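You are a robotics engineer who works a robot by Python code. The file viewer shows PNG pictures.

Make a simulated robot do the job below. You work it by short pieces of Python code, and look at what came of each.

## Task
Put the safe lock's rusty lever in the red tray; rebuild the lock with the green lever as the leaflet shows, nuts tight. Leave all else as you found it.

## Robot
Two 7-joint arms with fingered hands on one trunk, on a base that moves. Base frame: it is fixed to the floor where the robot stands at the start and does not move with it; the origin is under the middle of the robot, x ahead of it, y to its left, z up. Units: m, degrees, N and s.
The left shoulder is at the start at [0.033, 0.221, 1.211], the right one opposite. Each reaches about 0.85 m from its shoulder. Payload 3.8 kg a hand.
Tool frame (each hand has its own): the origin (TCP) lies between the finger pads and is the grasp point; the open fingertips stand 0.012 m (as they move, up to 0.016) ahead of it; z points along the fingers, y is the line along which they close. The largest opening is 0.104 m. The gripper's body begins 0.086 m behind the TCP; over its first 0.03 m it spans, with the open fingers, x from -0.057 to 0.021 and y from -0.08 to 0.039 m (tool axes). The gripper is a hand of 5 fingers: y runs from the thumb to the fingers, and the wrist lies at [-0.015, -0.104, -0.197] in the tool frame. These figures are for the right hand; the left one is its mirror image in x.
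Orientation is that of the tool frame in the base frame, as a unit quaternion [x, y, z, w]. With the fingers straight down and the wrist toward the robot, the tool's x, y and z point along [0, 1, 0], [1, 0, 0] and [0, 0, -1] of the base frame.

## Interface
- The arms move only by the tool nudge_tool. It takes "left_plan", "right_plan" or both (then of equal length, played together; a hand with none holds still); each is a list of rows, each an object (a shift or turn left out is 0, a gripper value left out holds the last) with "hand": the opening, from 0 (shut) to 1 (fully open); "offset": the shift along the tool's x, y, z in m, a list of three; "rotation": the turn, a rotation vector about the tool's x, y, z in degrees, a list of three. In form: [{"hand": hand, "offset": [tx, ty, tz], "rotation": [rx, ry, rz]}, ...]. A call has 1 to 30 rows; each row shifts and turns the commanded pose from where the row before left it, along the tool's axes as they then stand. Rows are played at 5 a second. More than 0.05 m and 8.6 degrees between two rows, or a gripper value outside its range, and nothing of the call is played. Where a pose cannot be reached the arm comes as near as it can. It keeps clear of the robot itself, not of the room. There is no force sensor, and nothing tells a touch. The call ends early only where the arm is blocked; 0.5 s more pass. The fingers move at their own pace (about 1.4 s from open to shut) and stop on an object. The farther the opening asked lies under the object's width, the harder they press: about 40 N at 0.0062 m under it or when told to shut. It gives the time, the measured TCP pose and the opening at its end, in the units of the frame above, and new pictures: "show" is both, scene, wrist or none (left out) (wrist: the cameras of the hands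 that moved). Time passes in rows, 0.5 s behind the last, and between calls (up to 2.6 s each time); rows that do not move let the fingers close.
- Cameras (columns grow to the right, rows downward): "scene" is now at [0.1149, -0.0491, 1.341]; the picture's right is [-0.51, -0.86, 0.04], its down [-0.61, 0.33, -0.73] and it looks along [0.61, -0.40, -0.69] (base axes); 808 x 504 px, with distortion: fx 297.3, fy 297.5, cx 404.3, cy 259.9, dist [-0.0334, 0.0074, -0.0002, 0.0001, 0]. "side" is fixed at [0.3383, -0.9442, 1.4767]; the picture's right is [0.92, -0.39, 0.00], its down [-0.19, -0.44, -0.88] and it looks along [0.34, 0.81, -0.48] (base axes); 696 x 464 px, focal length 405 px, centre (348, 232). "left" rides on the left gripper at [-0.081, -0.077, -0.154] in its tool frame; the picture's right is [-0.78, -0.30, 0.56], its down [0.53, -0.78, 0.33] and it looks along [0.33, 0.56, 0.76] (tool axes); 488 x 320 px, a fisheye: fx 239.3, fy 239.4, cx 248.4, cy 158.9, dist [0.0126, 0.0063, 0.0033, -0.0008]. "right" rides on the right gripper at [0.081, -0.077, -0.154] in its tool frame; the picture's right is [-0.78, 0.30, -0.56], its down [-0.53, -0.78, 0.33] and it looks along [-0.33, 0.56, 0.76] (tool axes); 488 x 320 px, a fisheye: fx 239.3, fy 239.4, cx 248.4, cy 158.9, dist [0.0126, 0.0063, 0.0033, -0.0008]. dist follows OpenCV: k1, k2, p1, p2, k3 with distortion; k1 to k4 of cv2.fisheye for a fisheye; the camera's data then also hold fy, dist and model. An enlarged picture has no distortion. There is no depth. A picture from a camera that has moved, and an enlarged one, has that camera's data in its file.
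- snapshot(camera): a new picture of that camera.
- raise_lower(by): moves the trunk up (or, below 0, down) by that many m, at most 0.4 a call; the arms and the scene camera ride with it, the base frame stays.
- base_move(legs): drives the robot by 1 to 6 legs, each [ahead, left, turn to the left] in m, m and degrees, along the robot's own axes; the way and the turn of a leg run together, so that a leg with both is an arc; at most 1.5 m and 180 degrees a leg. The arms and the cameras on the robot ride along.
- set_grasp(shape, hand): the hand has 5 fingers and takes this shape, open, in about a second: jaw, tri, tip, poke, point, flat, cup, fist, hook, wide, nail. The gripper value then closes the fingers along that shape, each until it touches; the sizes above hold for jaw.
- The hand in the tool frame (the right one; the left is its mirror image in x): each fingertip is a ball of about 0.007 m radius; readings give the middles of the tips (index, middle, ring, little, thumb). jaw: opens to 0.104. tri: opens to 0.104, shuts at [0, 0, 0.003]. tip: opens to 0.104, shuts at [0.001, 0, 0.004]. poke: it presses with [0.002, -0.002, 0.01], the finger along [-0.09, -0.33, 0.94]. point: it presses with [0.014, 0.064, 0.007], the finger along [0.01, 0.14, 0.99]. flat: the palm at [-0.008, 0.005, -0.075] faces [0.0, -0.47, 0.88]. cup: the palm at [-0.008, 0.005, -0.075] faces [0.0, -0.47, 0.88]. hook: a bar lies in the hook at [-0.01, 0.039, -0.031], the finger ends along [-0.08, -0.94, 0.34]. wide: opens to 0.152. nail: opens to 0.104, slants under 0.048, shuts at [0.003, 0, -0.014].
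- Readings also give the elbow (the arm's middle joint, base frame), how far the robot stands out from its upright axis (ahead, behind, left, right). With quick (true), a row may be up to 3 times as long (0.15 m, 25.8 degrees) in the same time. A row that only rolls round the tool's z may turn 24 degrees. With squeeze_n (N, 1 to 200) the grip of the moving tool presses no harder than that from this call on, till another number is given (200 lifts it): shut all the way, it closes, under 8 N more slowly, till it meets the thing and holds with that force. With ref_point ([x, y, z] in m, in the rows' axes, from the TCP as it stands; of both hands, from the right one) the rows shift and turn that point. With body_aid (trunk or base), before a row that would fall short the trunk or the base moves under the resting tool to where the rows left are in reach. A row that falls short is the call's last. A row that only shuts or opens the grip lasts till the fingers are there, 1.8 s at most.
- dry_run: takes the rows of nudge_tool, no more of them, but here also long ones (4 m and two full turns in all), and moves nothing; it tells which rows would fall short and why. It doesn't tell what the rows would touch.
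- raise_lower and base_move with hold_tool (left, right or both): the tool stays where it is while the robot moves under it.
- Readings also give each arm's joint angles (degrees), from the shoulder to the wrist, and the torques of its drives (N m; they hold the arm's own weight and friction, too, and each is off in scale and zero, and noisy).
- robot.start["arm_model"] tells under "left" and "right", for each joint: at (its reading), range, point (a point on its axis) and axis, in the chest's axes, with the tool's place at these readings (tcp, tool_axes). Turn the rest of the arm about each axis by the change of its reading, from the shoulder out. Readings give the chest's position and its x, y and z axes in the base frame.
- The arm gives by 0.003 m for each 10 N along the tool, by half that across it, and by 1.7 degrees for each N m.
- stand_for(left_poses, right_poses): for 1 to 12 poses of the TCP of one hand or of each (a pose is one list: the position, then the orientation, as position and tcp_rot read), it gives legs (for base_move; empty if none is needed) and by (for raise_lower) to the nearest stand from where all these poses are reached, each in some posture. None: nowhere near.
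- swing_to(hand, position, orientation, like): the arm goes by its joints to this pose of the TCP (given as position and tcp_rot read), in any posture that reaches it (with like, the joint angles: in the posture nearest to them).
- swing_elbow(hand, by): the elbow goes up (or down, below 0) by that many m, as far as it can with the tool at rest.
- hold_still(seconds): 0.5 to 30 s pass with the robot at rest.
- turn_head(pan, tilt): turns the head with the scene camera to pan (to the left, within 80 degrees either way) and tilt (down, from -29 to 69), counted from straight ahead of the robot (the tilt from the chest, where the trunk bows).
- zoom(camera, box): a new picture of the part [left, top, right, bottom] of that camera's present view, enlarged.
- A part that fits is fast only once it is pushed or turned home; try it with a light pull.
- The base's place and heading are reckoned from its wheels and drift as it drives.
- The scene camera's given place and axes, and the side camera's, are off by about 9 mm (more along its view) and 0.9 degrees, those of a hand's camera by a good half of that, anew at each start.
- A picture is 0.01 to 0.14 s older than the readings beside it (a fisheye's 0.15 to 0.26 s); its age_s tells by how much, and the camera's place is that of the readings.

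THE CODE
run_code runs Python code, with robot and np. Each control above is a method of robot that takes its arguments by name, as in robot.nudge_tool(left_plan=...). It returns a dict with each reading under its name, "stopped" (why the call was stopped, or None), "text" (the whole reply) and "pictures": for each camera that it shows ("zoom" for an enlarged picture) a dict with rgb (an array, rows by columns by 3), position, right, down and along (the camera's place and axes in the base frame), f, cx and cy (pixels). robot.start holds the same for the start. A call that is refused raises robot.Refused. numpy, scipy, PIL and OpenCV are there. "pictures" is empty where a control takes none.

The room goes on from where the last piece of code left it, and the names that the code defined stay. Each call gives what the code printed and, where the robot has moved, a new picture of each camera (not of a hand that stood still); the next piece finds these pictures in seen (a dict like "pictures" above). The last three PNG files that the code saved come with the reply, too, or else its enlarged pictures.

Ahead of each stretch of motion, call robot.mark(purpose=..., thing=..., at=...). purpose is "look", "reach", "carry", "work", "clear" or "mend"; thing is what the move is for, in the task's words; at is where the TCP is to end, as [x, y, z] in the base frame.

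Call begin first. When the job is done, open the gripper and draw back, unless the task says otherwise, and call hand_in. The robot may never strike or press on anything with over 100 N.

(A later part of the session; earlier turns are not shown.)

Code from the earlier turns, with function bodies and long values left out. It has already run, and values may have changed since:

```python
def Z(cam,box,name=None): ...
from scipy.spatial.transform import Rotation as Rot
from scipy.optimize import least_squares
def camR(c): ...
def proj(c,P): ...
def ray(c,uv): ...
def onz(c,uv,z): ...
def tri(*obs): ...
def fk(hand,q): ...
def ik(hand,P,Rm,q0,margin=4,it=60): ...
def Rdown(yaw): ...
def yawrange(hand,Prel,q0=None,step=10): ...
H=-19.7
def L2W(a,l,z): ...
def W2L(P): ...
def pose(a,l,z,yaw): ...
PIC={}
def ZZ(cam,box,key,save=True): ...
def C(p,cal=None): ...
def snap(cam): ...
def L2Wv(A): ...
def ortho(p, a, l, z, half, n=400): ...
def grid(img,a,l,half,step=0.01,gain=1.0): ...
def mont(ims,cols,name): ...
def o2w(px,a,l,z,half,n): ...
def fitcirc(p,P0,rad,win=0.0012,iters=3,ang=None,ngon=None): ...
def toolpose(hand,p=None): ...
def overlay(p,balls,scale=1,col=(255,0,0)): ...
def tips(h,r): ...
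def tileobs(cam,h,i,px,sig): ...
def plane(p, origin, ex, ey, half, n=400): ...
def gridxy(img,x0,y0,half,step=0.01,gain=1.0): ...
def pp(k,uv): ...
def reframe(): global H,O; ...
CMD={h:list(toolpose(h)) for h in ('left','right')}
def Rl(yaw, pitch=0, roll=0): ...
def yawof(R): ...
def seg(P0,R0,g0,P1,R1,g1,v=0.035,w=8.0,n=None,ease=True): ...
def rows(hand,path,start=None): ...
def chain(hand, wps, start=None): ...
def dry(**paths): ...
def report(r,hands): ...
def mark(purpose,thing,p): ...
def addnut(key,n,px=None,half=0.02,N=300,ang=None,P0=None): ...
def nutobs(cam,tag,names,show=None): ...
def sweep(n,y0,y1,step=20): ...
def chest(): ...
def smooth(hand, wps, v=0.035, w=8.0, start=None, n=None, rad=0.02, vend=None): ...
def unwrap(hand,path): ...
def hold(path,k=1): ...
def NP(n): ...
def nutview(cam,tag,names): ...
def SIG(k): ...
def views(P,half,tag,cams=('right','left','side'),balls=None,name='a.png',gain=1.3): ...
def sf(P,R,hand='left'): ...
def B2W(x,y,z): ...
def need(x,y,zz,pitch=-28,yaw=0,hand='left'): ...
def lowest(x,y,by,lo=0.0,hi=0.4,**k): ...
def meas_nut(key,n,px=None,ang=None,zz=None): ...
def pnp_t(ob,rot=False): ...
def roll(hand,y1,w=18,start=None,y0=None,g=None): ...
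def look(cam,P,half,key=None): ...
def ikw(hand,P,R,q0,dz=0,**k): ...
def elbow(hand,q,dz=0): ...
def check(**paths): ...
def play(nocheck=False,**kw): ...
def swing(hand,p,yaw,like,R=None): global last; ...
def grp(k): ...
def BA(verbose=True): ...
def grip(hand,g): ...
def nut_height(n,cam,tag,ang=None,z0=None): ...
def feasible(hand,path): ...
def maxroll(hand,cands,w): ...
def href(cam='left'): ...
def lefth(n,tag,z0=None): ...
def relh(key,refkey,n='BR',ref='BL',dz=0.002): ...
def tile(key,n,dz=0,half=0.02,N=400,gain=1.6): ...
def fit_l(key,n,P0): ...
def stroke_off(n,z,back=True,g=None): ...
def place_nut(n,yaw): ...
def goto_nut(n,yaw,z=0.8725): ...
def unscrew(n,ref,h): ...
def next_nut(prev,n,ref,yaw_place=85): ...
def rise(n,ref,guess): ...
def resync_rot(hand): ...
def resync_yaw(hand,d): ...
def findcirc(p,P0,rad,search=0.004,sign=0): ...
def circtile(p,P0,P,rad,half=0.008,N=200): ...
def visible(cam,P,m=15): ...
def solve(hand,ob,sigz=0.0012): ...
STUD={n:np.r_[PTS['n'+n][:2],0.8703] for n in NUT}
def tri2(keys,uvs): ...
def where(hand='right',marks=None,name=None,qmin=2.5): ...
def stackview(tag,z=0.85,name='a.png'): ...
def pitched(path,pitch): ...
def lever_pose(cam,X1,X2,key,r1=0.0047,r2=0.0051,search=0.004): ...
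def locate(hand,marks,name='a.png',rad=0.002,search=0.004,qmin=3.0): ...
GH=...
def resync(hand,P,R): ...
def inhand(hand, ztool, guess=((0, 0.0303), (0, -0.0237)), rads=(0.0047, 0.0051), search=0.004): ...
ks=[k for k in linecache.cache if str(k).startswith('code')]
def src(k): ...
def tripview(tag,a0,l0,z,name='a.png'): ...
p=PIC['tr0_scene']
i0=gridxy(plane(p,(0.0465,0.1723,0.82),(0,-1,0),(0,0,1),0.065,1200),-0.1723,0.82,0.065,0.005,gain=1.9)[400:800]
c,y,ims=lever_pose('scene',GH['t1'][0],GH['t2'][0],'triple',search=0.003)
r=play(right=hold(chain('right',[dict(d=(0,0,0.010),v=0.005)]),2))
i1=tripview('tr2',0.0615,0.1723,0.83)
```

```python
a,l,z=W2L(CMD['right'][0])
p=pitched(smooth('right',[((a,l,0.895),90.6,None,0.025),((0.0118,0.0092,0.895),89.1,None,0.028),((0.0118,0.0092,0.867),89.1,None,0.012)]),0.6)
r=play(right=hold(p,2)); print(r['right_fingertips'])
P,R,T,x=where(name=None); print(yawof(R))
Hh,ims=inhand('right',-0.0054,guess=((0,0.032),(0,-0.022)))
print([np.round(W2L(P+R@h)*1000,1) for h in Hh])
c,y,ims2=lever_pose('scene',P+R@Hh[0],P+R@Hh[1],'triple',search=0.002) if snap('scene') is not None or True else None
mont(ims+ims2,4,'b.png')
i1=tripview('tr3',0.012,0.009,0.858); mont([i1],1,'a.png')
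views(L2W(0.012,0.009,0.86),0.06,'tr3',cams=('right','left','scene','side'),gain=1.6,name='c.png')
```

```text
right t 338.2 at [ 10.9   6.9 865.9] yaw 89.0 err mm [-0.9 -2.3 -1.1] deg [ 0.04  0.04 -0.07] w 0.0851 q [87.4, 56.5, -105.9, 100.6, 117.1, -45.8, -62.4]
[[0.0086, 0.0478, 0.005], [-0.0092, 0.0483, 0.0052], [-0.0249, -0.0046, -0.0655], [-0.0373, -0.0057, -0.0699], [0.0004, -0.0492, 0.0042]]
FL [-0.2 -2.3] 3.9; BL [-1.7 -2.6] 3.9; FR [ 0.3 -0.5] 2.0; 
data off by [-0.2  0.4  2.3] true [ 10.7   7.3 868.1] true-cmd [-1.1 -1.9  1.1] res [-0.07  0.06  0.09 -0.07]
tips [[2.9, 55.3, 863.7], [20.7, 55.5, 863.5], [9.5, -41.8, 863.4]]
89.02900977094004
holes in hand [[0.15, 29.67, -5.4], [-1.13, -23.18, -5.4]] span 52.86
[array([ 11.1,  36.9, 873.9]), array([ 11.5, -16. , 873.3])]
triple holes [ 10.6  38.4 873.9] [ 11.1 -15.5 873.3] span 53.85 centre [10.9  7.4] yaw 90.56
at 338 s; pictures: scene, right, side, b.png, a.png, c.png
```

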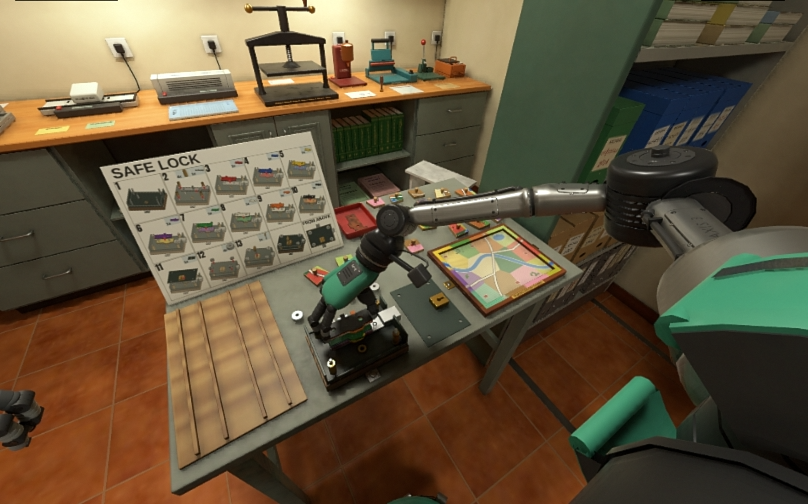

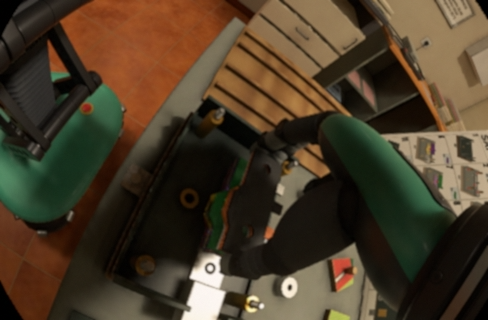

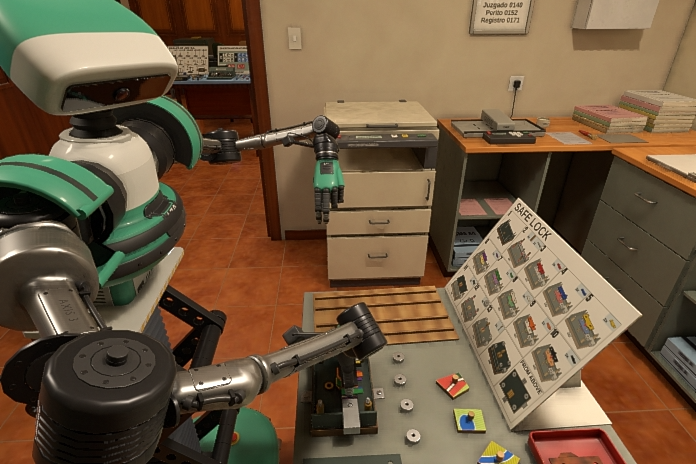

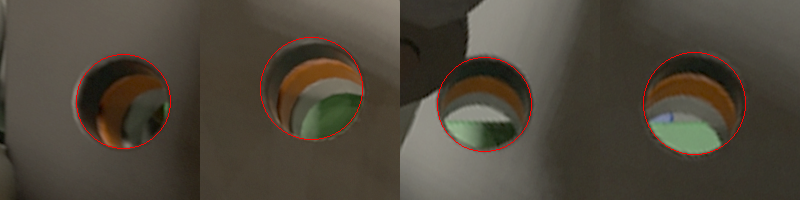

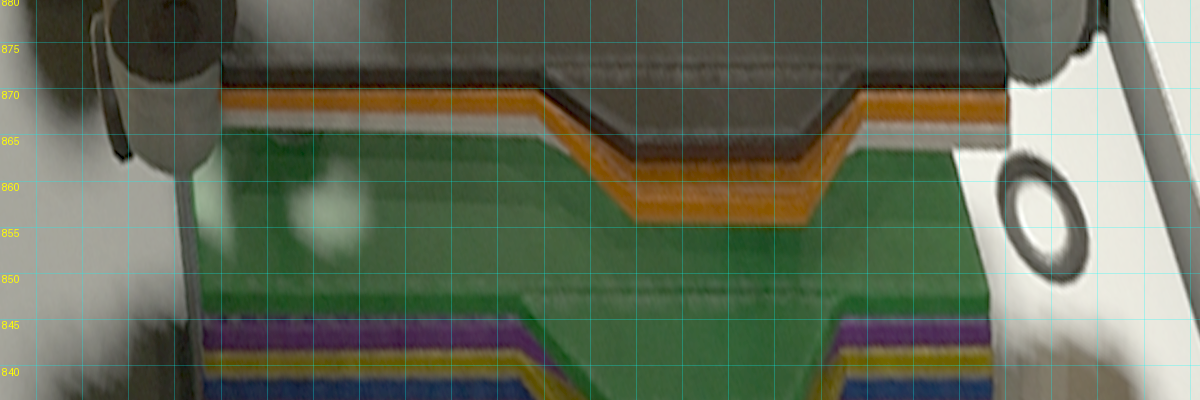

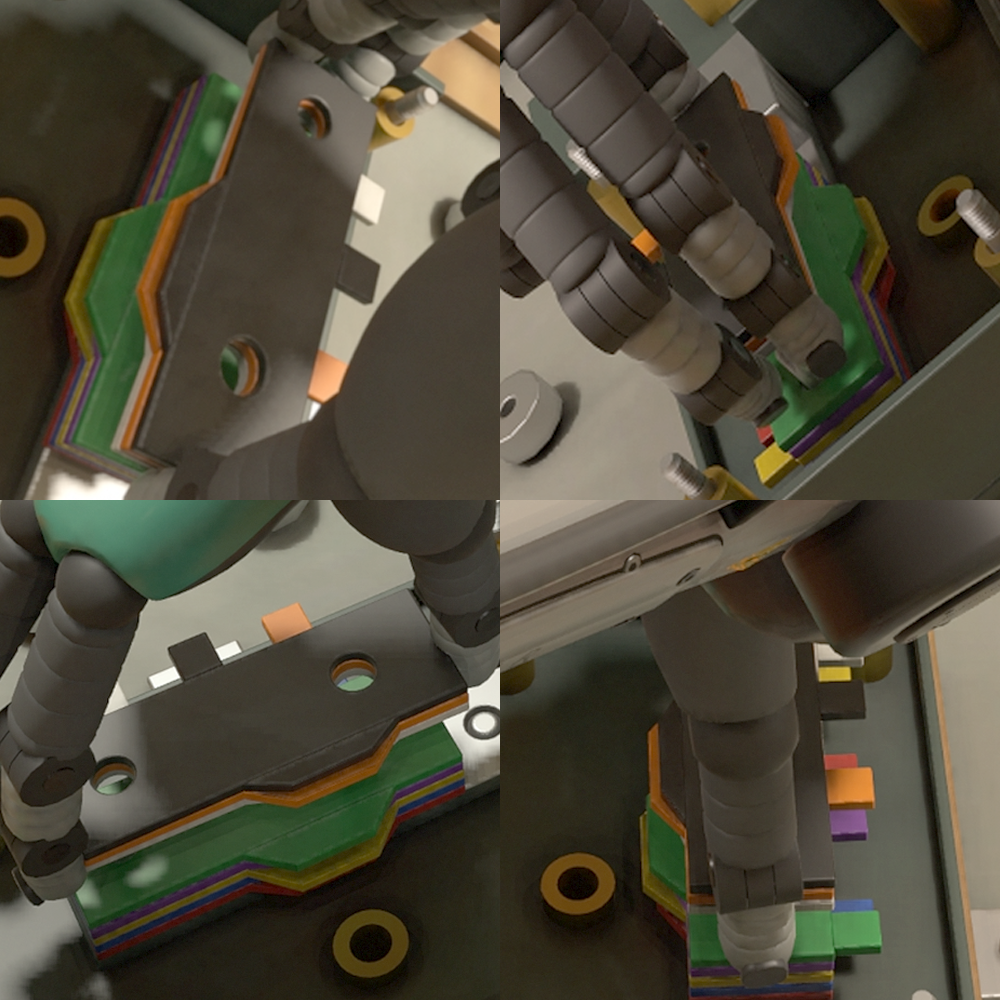

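```python
p=chain('right',[dict(d=(0.0008,0.0017,-0.003),n=2),dict(d=(0,0,-0.014),v=0.004)])
r=play(right=hold(p,2)); print(r['right_fingertips'],r['right_joint torques'],r['right_gripper_width'])
P,R,T,x=where(name=None)
i1=tripview('tr4',0.012,0.009,0.85); mont([i1],1,'a.png')
views(L2W(0.012,0.009,0.85),0.06,'tr4',cams=('right','left','scene','side'),gain=1.6,name='c.png')
```

```text
right t 340.1 at [ 12.2   9.9 851. ] yaw 89.1 err mm [-0.4 -1.   1. ] deg [ 0.04 -0.15  0.03] w 0.0816 q [85.2, 55.2, -105.5, 98.9, 117.0, -44.5, -63.7]
[[0.0077, 0.045, 0.004], [-0.0084, 0.0461, 0.0046], [-0.0249, -0.0046, -0.0655], [-0.0357, -0.0061, -0.0705], [0.001, -0.0492, 0.0033]] [7.25, 0.01, 4.42, 0.12, -0.07, 0.39, 0.12] 0.0816
FL [-0.5 -3.3] 4.2; BL [-2.5 -3.6] 5.1; FR [ 0.3 -1.1] 1.9; 
data off by [-0.1  0.7  2.8] true [ 12.1  10.6 853.8] true-cmd [-0.5 -0.3  3.8] res [-0.07  0.07  0.09 -0.09]
tips [[5.1, 55.7, 850.3], [21.2, 56.6, 849.8], [10.4, -38.6, 849.9]]
at 340 s; pictures: scene, right, side, a.png, c.png
```

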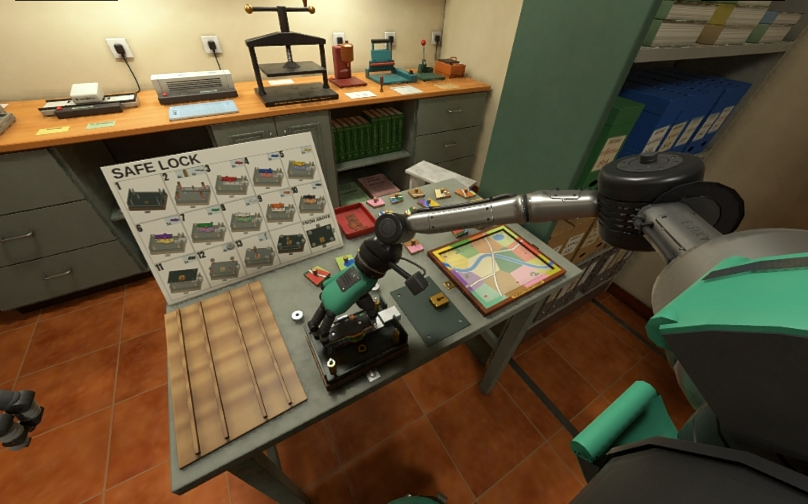

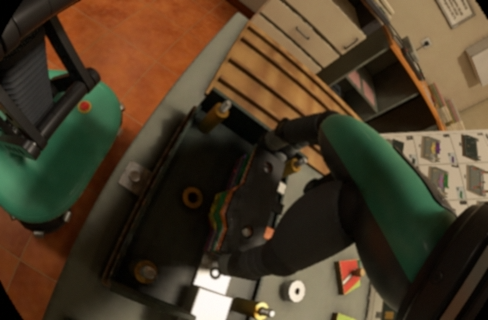

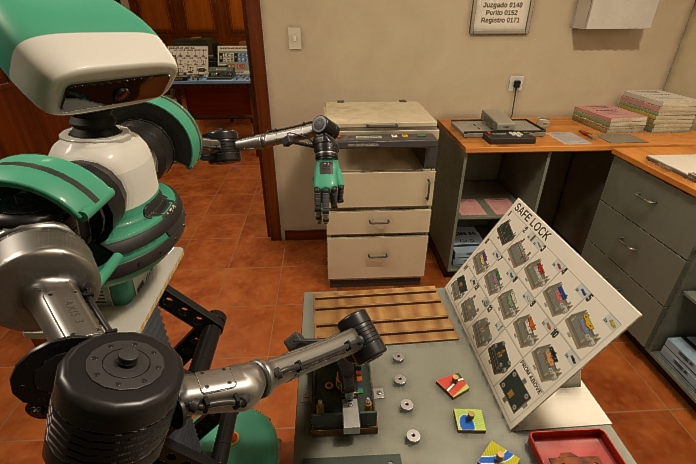

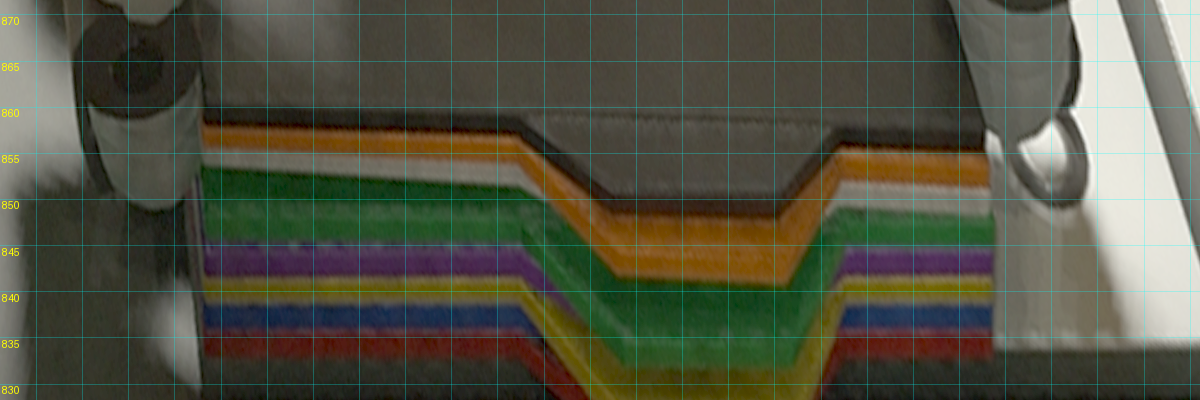

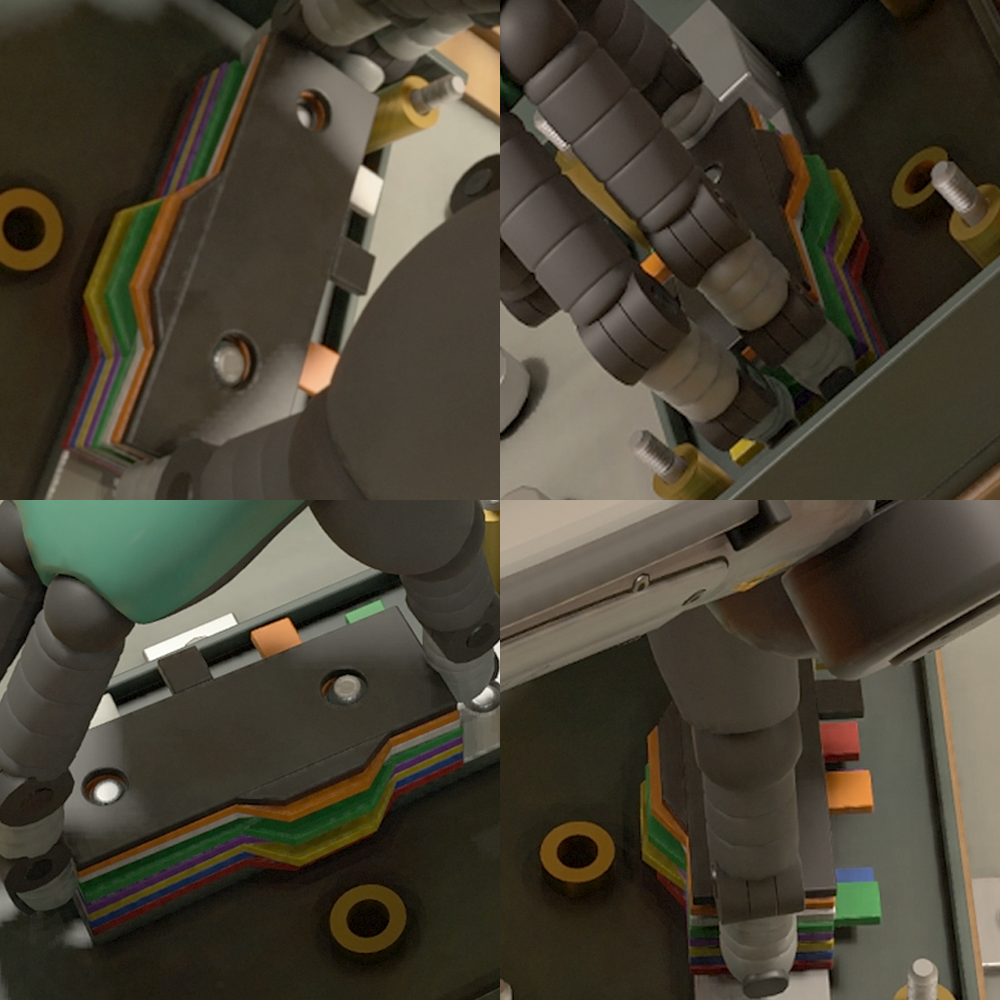

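```python
mark("clear","the white, orange and black levers",(0.0126,0.0109,0.852))
r=play(right=hold(chain('right',[dict(g=0.89,d=(0,0,0.002),n=1)]),1)); print(r['right_fingertips'],r['right_joint torques'],r['right_gripper_width'])
i1=tripview('tr5',0.012,0.009,0.85); mont([i1],1,'a.png')
views(L2W(0.012,0.009,0.85),0.06,'tr5',cams=('right','left','scene','side'),gain=1.6,name='c.png')
```

```text
right t 341.1 at [ 12.7  10.3 850.3] yaw 89.1 err mm [ 0.1 -0.6 -1.7] deg [-0.01  0.02  0.01] w 0.0916 q [85.2, 55.1, -105.7, 99.0, 116.7, -44.4, -63.3]
[[0.0083, 0.0534, 0.0041], [-0.0084, 0.0521, 0.0044], [-0.0243, -0.0047, -0.0644], [-0.0371, -0.0071, -0.0699], [0.0005, -0.0538, 0.0027]] [9.19, 0.88, 7.17, 0.67, 0.61, 0.52, 0.14] 0.0916
at 341 s; pictures: scene, right, side, a.png, c.png
```

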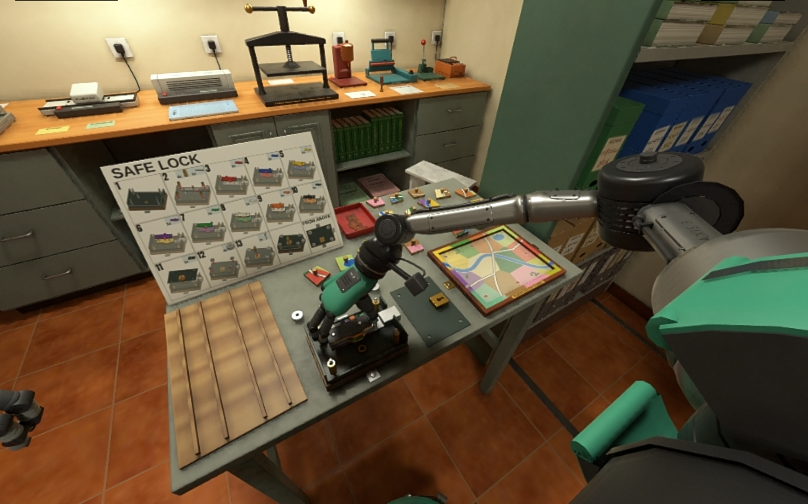

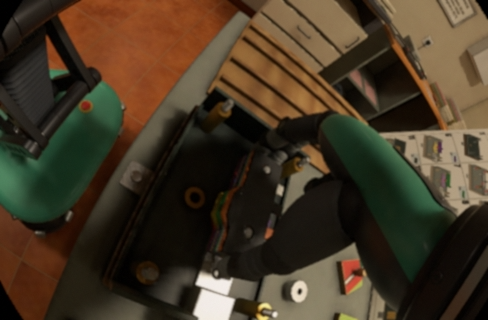

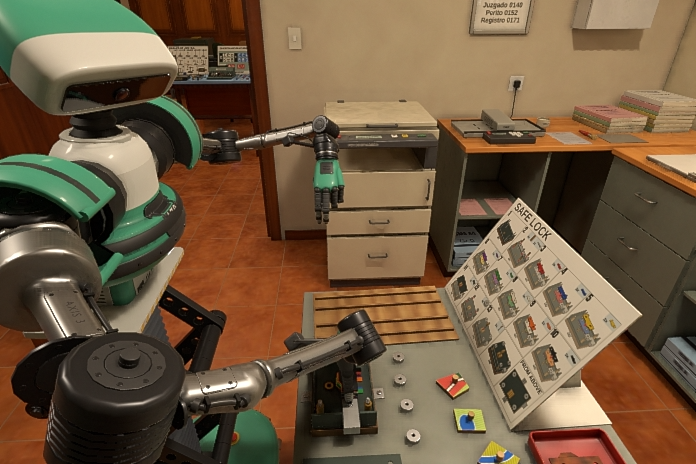

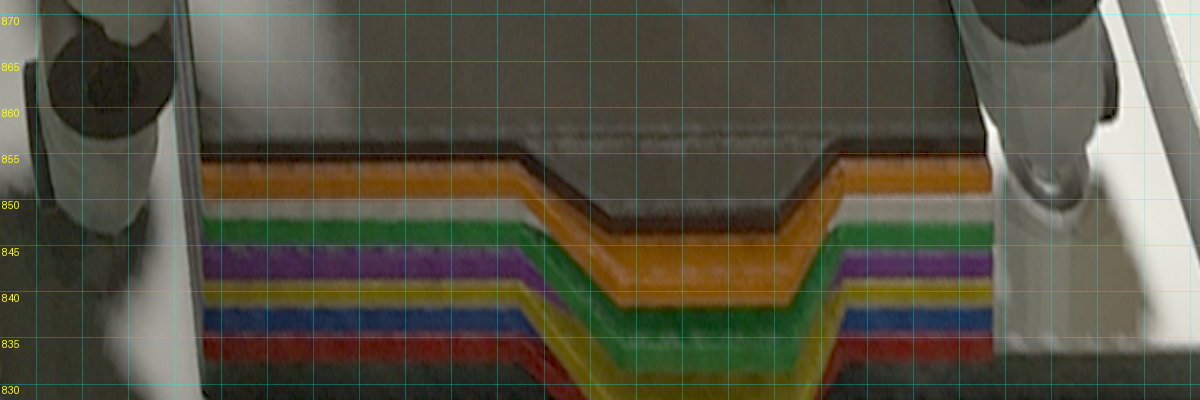

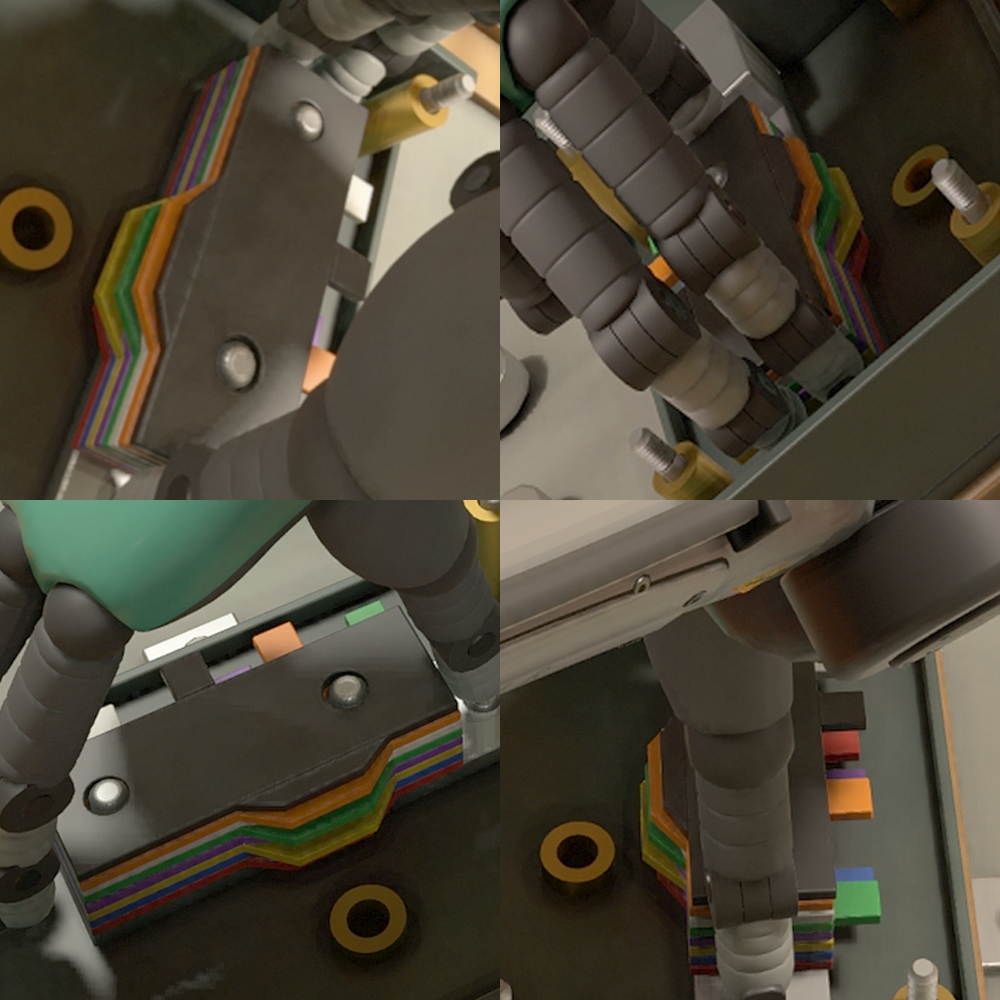

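```python
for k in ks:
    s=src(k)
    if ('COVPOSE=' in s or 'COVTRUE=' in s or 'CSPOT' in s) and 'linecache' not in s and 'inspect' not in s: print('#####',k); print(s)
snap('scene'); z=look('scene',L2W(0.012,-0.18,0.805),0.11,'cov5'); 
mont([grid(ortho(z,0.012,-0.18,0.805,0.1,1000),0.012,-0.18,0.1,0.01,gain=1.5)],1,'a.png')
```

```text
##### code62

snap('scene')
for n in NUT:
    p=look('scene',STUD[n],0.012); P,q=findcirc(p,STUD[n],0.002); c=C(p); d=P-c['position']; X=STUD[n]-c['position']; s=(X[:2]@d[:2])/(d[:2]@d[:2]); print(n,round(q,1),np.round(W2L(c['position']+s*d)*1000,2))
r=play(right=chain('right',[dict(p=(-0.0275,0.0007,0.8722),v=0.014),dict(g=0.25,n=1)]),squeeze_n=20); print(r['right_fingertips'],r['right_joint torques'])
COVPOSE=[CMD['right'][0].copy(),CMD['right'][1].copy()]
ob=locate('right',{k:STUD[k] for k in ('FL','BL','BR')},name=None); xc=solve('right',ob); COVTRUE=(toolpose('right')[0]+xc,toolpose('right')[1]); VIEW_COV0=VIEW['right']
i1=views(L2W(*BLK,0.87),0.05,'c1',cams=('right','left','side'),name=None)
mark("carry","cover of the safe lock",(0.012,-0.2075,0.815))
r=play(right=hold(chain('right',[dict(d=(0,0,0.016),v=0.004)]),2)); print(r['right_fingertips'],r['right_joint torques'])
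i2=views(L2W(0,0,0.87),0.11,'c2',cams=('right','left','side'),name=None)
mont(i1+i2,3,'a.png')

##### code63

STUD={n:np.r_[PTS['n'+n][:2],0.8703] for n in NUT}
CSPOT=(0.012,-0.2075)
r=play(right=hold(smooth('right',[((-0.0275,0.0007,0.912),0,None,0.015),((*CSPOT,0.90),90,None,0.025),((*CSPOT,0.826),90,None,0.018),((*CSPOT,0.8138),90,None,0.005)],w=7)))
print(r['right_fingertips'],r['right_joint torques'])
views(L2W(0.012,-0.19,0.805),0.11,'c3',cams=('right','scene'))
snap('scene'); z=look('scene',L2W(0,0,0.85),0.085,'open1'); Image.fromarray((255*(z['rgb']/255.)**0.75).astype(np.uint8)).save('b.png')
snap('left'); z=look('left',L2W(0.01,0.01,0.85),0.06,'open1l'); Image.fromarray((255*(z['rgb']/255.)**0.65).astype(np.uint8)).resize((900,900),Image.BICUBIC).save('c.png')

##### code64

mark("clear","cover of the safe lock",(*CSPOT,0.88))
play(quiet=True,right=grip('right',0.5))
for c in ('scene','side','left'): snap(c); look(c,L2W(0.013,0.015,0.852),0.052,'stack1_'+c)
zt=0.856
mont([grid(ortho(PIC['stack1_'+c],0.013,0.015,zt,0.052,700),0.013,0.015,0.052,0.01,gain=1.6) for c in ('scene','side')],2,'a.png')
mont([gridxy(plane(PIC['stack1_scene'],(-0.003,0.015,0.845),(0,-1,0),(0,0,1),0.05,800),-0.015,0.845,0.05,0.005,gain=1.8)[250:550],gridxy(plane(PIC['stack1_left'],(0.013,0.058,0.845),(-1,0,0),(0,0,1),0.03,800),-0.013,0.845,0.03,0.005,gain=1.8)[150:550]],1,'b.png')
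at 341 s; pictures: a.png
```

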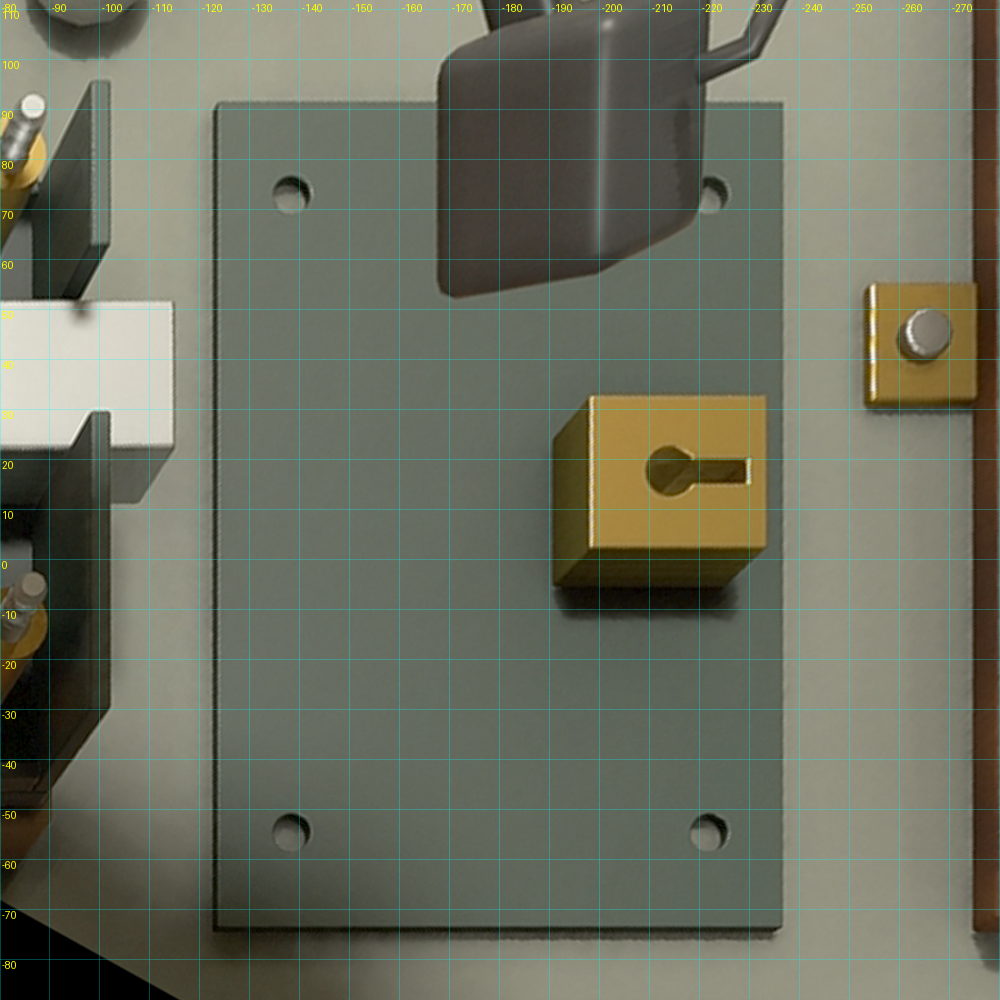

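```python
print({n:np.round(W2L(X)*1000,2) for n,X in STUD.items()})
HL={n:W2L(X)[:2] for n,X in STUD.items()}   # holes in the cover's own frame
def coverfit(obs,x0,fixflat=False):
    # obs: (pic,hole name,uv); x: a,l,z(top),yaw,tilt about l,tilt about a
    def pts(x):
        Rm=Rot.from_euler('z',x[3],degrees=True)*Rot.from_euler('yx',[x[4],x[5]],degrees=True)
        return {n:L2W(*(x[:3]+Rm.apply([*HL[n],0]))) for n in HL}
    def res(x):
        Q=pts(x); r=[(proj(C(p),Q[n])[0]-uv)/p['f']*np.linalg.norm(Q[n]-p['position'])/(0.0001 if p['cam'] in('scene','side') else 0.001) for p,n,uv in obs]
        return np.r_[np.concatenate(r),x[4:]/(0.001 if fixflat else 5)]
    f=least_squares(res,np.array(x0,float),x_scale=[.001,.001,.001,1,1,1]); print('cover',np.round(f.x[:3]*1000,2),np.round(f.x[3:],2),'res',np.round(f.fun[:-2],1)); return f.x,pts(f.x)
obs=[];ims=[]
for n,(a,l) in dict(FL=(-0.0547,-0.222),BL=(-0.0547,-0.1385),BR=(0.073,-0.1385)).items():
    X=L2W(a,l,0.805); p=look('scene',X,0.012); Pp,q=findcirc(p,X,0.0037,0.002); ims.append(circtile(p,X,Pp,0.0037)); obs.append((p,n,proj(C(p),Pp)[0])); print(n,np.round(W2L(Pp)*1000,2),q)
mont(ims,3,'a.png')
xc,CH4=coverfit(obs,[0.009,-0.18,0.805,90,0,0],True)
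```

```text
{'FL': array([-41.97,  63.9 , 870.3 ]), 'BL': array([ 41.97,  63.94, 870.3 ]), 'BR': array([ 41.9 , -63.92, 870.3 ]), 'FR': array([-41.9 , -63.91, 870.3 ])}
FL [ -54.6 -221.9  805. ] 2.5990794
BL [ -54.5  -138.45  805.  ] 2.3874185
BR [  72.85 -138.45  805.  ] 2.5913537
cover [  10.39 -181.3   802.88] [89.98 -0.   -0.  ] res [ 0.1 -0.8 -0.6  0.7  0.4  0.1]
at 341 s; pictures: a.png
```

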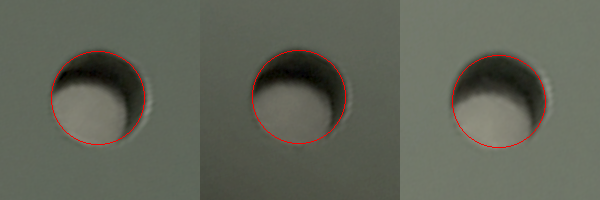

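```python
mark("reach","cover of the safe lock",(0.011,-0.2075,0.8145))
a,l,z=W2L(CMD['right'][0])
p=smooth('right',[((a,l,0.868),None,None,0.012),((a,l,0.90),None,None),((0.011,-0.2075,0.895),90,0.5),((0.011,-0.2075,0.832),90,0.5,0.025)])
r=play(right=hold(p,2))
CM={n:(X,0.0037) for n,X in CH4.items()}
P,R,T,x=where(marks=CM,name='a.png',qmin=1.8); print(yawof(R))
views(L2W(0.0102,-0.2087,0.815),0.06,'cv1',cams=('right','scene'),gain=1.6,name='c.png')
```

```text
right t 344.2 at [  10.5 -212.9  831.1] yaw 90.0 err mm [-0.5 -5.4 -0.9] deg [-0.05  0.28  0.03] w 0.0517 q [81.1, 70.1, -103.3, 79.4, 131.6, -63.5, -99.0]
FL [-0.9 -2. ] 2.4; BL [-0.8 -2.4] 3.6; BR [-1.5 -2.6] 3.5; FR [2.8 2.2] 1.1; 
data off by [0.7 1.7 0.9] true [  11.2 -211.2  831.9] true-cmd [ 0.2 -3.7 -0.1] res [ 0.05  0.04 -0.08  0.02  0.04 -0.1 ]
tips [[1.6, -177.8, 827.7], [19.2, -176.8, 827.7], [11.5, -244.6, 829.2]]
90.02969288511332
at 344 s; pictures: scene, right, side, a.png, c.png
```

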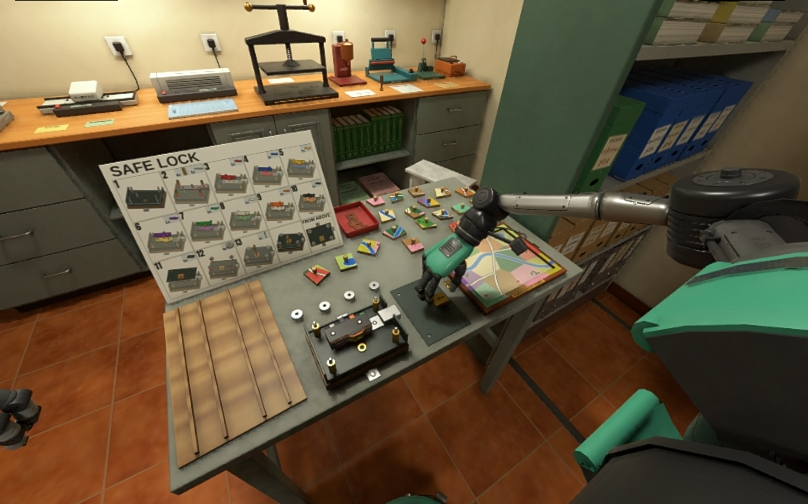

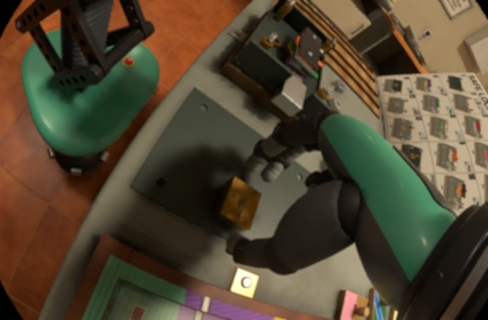

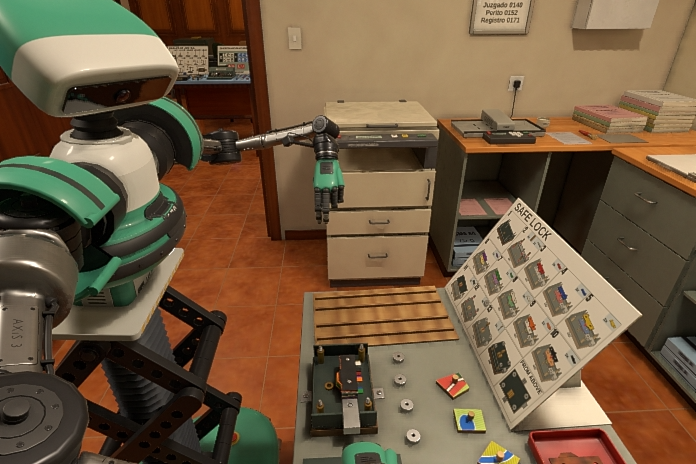

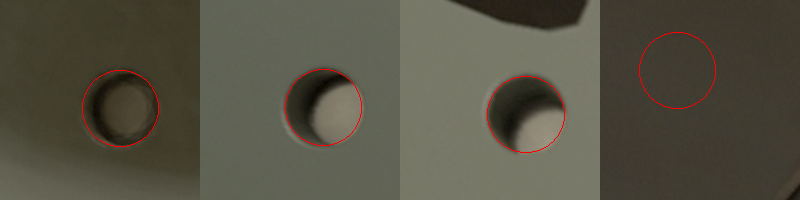

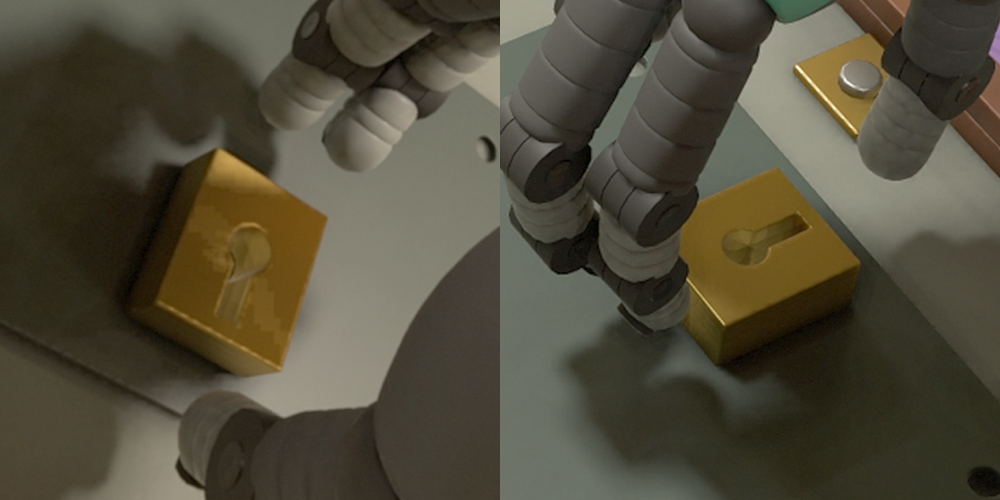

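```python
r=play(right=chain('right',[dict(d=(-0.0008,0.0025,-0.0167),v=0.008),dict(g=0.25,n=1)]),squeeze_n=20); print(r['right_fingertips'],r['right_joint torques'])
P,R,T,x=where(marks=CM,name=None,qmin=1.8)
mark("carry","cover of the safe lock",(-0.0275,0.0,0.873))
a,l,z=W2L(CMD['right'][0])
p=smooth('right',[((a,l,0.826),90,None,0.006),((a,l,0.903),90,None,0.02),((-0.0275,0.002,0.912),0,None,0.025),((-0.0275,0.002,0.894),0,None,0.01)],w=7)
r=play(right=hold(p,2)); print(r['right_fingertips'])
views(L2W(0,0,0.875),0.12,'cv2',cams=('right','left','scene','side'),gain=1.6,name='c.png')
```

```text
right t 346.2 at [  11.7 -209.9  815.2] yaw 90.1 err mm [ 1.5 -4.9 -0.1] deg [-0.21  0.3   0.07] w 0.0321 q [79.0, 68.7, -103.3, 78.2, 132.0, -61.9, -100.1]
[[0.0089, 0.0222, 0.0032], [-0.0085, 0.0221, 0.0032], [-0.0244, -0.0072, -0.0593], [-0.0366, -0.0077, -0.0657], [0.0002, -0.0221, 0.0024]] [8.02, 1.48, 6.66, 0.53, 1.17, -0.15, 0.17]
FL [ 1.  -1.2] 2.9; BL [ 1.2 -1.3] 3.5; BR [ 0.8 -1.4] 2.2; FR [3.9 3.6] 1.1; 
data off by [-1.1  1.1  0.3] true [  10.7 -208.8  815.5] true-cmd [ 0.5 -3.8  0.2] res [ 0.09  0.02 -0.13 -0.05  0.01  0.01]
tips [[1.7, -186.7, 812.2], [19.1, -186.7, 812.2], [10.5, -230.9, 813.2]]
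right t 351.5 at [-25.9  -1.6 891.6] yaw 0.4 err mm [ 1.6 -3.6 -2.4] deg [0.12 0.37 0.36] w 0.0307 q [84.9, 62.2, -105.3, 135.5, 31.6, -71.4, 87.0]
[[0.0087, 0.0228, 0.0042], [-0.007, 0.0228, 0.0032], [-0.0252, -0.0035, -0.066], [-0.0371, -0.006, -0.0699], [0.0002, -0.0212, 0.0024]]
at 352 s; pictures: scene, right, side, c.png
```

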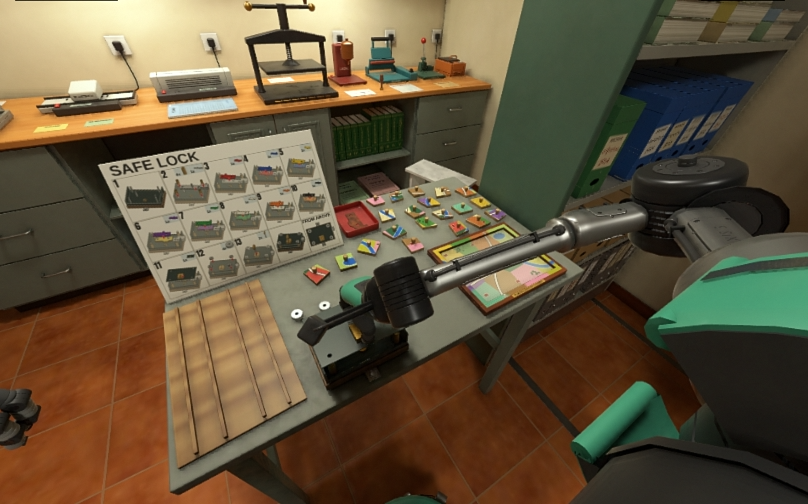

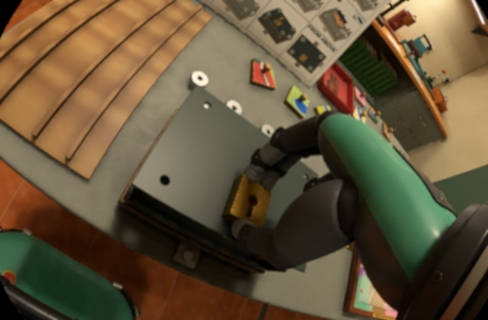

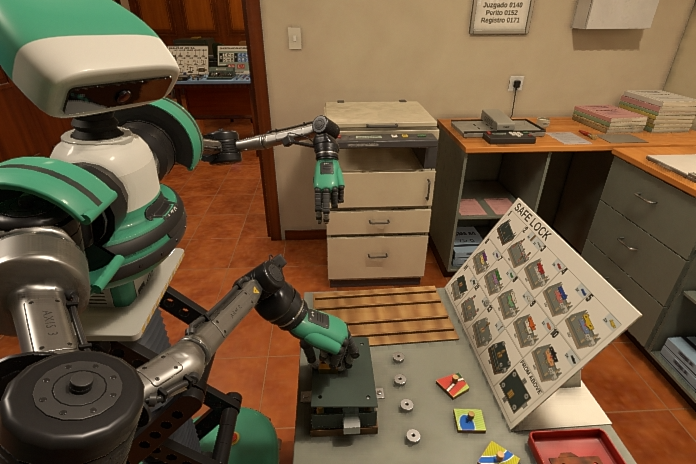

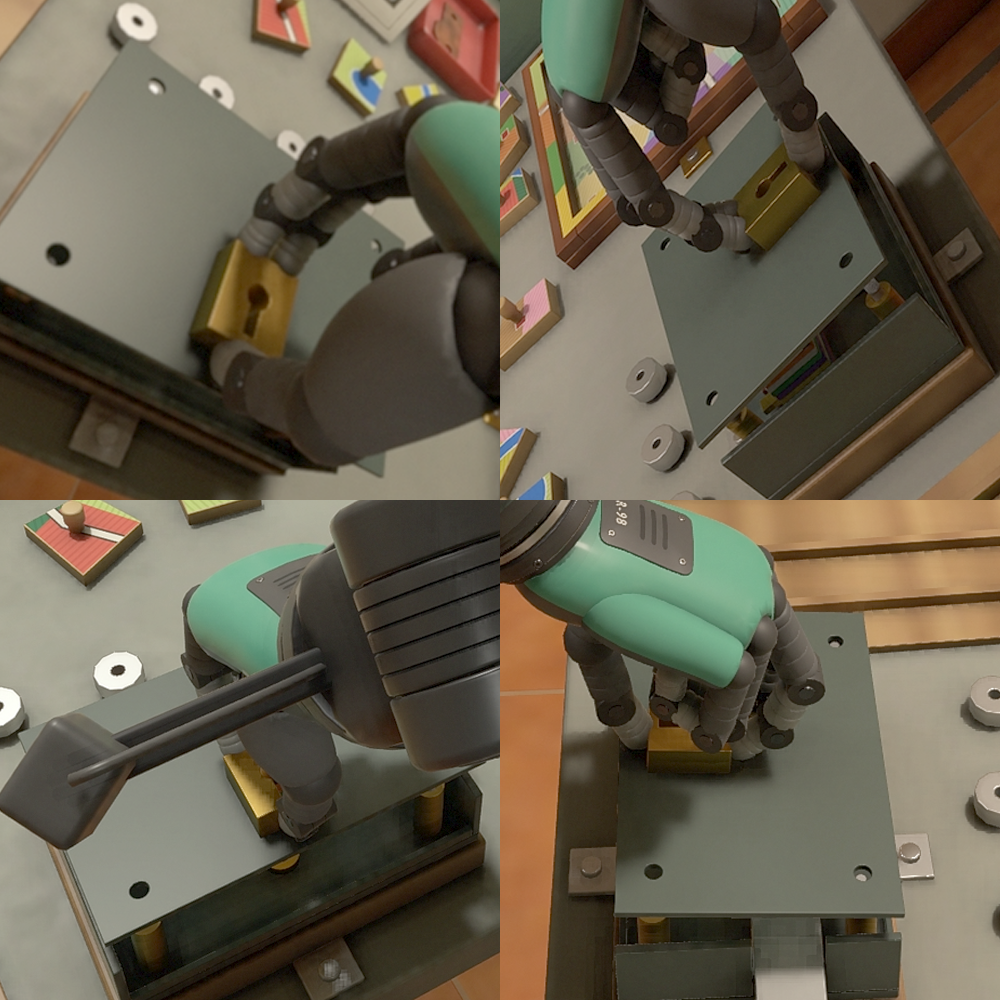

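```python
def covermeas(x0,vis=dict(scene=('FL',),side=('FR','BR','BL'),left=('FL','BL','BR'),right=('FL','BL','BR')),name='a.png',search=0.004):
    Rm=Rot.from_euler('z',x0[3],degrees=True)*Rot.from_euler('yx',[x0[4],x0[5]],degrees=True)
    obs=[];ims=[]
    for cam,ns in vis.items():
        snap(cam)
        for n in ns:
            X=L2W(*(np.array(x0[:3])+Rm.apply([*HL[n],0]))); p=look(cam,X,0.014); Pp,q=findcirc(p,X,0.0037,search); ims.append(circtile(p,X,Pp,0.0037,half=0.009)); print(cam,n,np.round(W2L(Pp)*1000,2),round(q,1))
            obs.append((p,n,proj(C(p),Pp)[0]))
    while len(ims)%5: ims.append(ims[0]*0)
    mont(ims,5,name); return obs
obs=covermeas([0.0015,-0.001,0.879,0.4,0,0])
xc,Q=coverfit(obs,[0.0015,-0.001,0.879,0.4,0,0])
for n in Q: print(n,np.round((W2L(Q[n])-W2L(STUD[n]))*1000,2))
```

```text
scene FL [-40.76  63.46 879.  ] 5.6
side FR [-41.01 -63.   879.  ] 5.1
side BR [ 42.19 -67.99 879.  ] 4.2
side BL [ 43.93  59.92 879.  ] 1.9
left FL [-40.56  64.36 879.  ] 3.7
left BL [ 39.17  67.19 879.  ] 1.5
left BR [ 43.89 -66.53 879.  ] 1.7
right FL [-41.16  62.46 879.  ] 4.6
right BL [ 39.27  63.18 879.  ] 1.8
right BR [ 39.88 -62.32 879.  ] 2.2
cover [  1.28  -0.62 877.53] [-0.5   2.57 -0.26] res [-4.8 -5.7 -1.7  5.6  0.1 -6.3 -5.   5.  -0.7 -0.2 -1.6  2.7  3.8  2.3 -0.6 -1.7  0.5 -1.  -0.1 -0.1]
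FL [ 1.89 -0.25  8.82]
BL [ 1.8  -1.    5.05]
BR [ 0.68 -0.99  5.65]
FR [ 0.77 -0.24  9.41]
at 352 s; pictures: a.png
```

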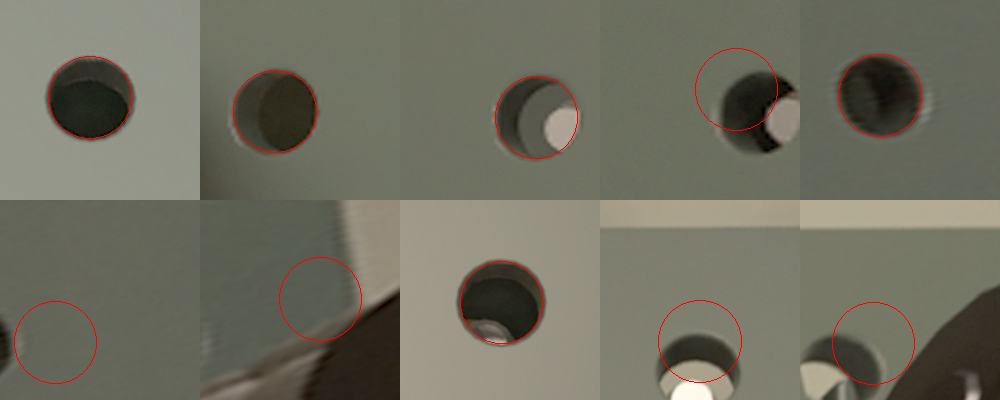

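```python
x0=[0.001,-0.0005,0.8762,-0.2,4.5,0]
obs=covermeas(x0,search=0.003)
xc,Q=coverfit(obs,x0)
for n in Q: print(n,np.round((W2L(Q[n])-W2L(STUD[n]))*1000,2))
```

```text
scene FL [-41.06  63.45 879.49] 4.7
side FR [-41.   -63.37 879.49] 4.1
side BR [ 42.79 -63.27 872.91] 3.2
side BL [ 42.47  63.79 872.91] 3.1
left FL [-40.76  65.15 879.49] 3.3
left BL [ 42.67  65.19 872.91] 2.5
left BR [ 43.64 -64.17 872.91] 2.0
right FL [-41.31  62.55 879.49] 4.1
right BL [ 41.72  62.79 872.91] 3.9
right BR [ 42.44 -64.57 872.91] 2.6
cover [  0.75  -0.35 876.88] [ 0.12  4.54 -0.45] res [-0.1  0.4  0.6 -0.1 -0.3  0.4  0.1  0.  -0.2 -1.5 -0.2 -1.2 -0.2 -1.7 -0.8 -0.7 -0.4 -1.2  0.7 -0.7]
FL [ 0.75 -0.41  9.4 ]
BL [ 0.49 -0.3   2.75]
BR [ 0.75 -0.29  3.77]
FR [ 1.01 -0.41 10.41]
at 352 s; pictures: a.png
```

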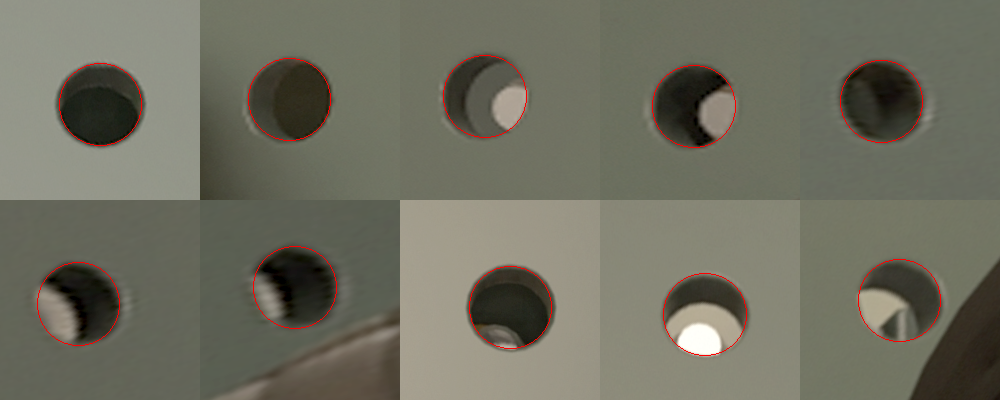

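```python
Rw=Rot.from_euler('z',H,degrees=True)
Rm=Rw*Rot.from_euler('z',xc[3],degrees=True)*Rot.from_euler('yx',[xc[4],xc[5]],degrees=True)*Rw.inv()
cen=L2W(*xc[:3]); Pt=L2W(-0.0262,-0.0005,0.8925); P0c,R0c=CMD['right']
def covpose(s,zc,lat):
    dR=Rot.from_rotvec(-Rm.as_rotvec()*s*0.85); c1=L2W(xc[0]*(1-lat),xc[1]*(1-lat),zc)
    return (P0c+(c1+dR.apply(Pt-cen))-Pt,dR.as_matrix()@R0c,0.25)
p=[covpose(s,zc,lat) for s,zc,lat in ((0.15,0.8765,0.7),(0.35,0.875,1),(0.55,0.8725,1),(0.75,0.8695,1),(0.9,0.8665,1),(1,0.864,1),(1,0.862,1),(1,0.861,1))]
print([np.round(W2L(q[0])*1000,1).tolist() for q in p])
r=play(right=hold(p,2)); print(r['right_fingertips'],r['right_joint torques'])
obs=covermeas([0,0,0.861,0,0,0],search=0.003)
views(L2W(0,0,0.865),0.11,'cv3',cams=('right','left','scene','side'),gain=1.6,name='c.png')
```

```text
[[-28.2, 2.2, 893.3], [-28.6, 2.3, 891.5], [-28.8, 2.3, 888.6], [-29.0, 2.3, 885.2], [-29.1, 2.3, 882.0], [-29.2, 2.3, 879.3], [-29.2, 2.3, 877.3], [-29.2, 2.3, 876.3]]
right t 353.6 at [-27.4   0.1 877.3] yaw 0.2 err mm [ 1.8 -2.2  1. ] deg [ 0.07 -0.09  0.27] w 0.0296 q [81.1, 62.2, -107.1, 136.2, 21.4, -71.0, 91.6]
[[0.0086, 0.0222, 0.0037], [-0.007, 0.0228, 0.0032], [-0.0252, -0.0035, -0.066], [-0.0371, -0.006, -0.0699], [-0.0001, -0.0219, 0.0022]] [6.27, 0.15, 6.2, 2.73, -0.89, 0.56, 0.2]
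scene FL [-41.17  64.1  861.  ] 2.3
side FR [-42.65 -61.16 861.  ] 2.5
side BR [ 41.7  -60.97 861.  ] 2.6
side BL [ 41.47  66.94 861.  ] 2.3
left FL [-40.32  61.65 861.  ] 2.2
left BL [ 43.37  61.14 861.  ] 2.2
left BR [ 43.5  -66.92 861.  ] 2.2
right FL [-40.37  64.5  861.  ] 2.3
right BL [ 44.22  63.69 861.  ] 2.8
right BR [ 44.5  -65.37 861.  ] 2.3
at 354 s; pictures: scene, right, side, a.png, c.png
```

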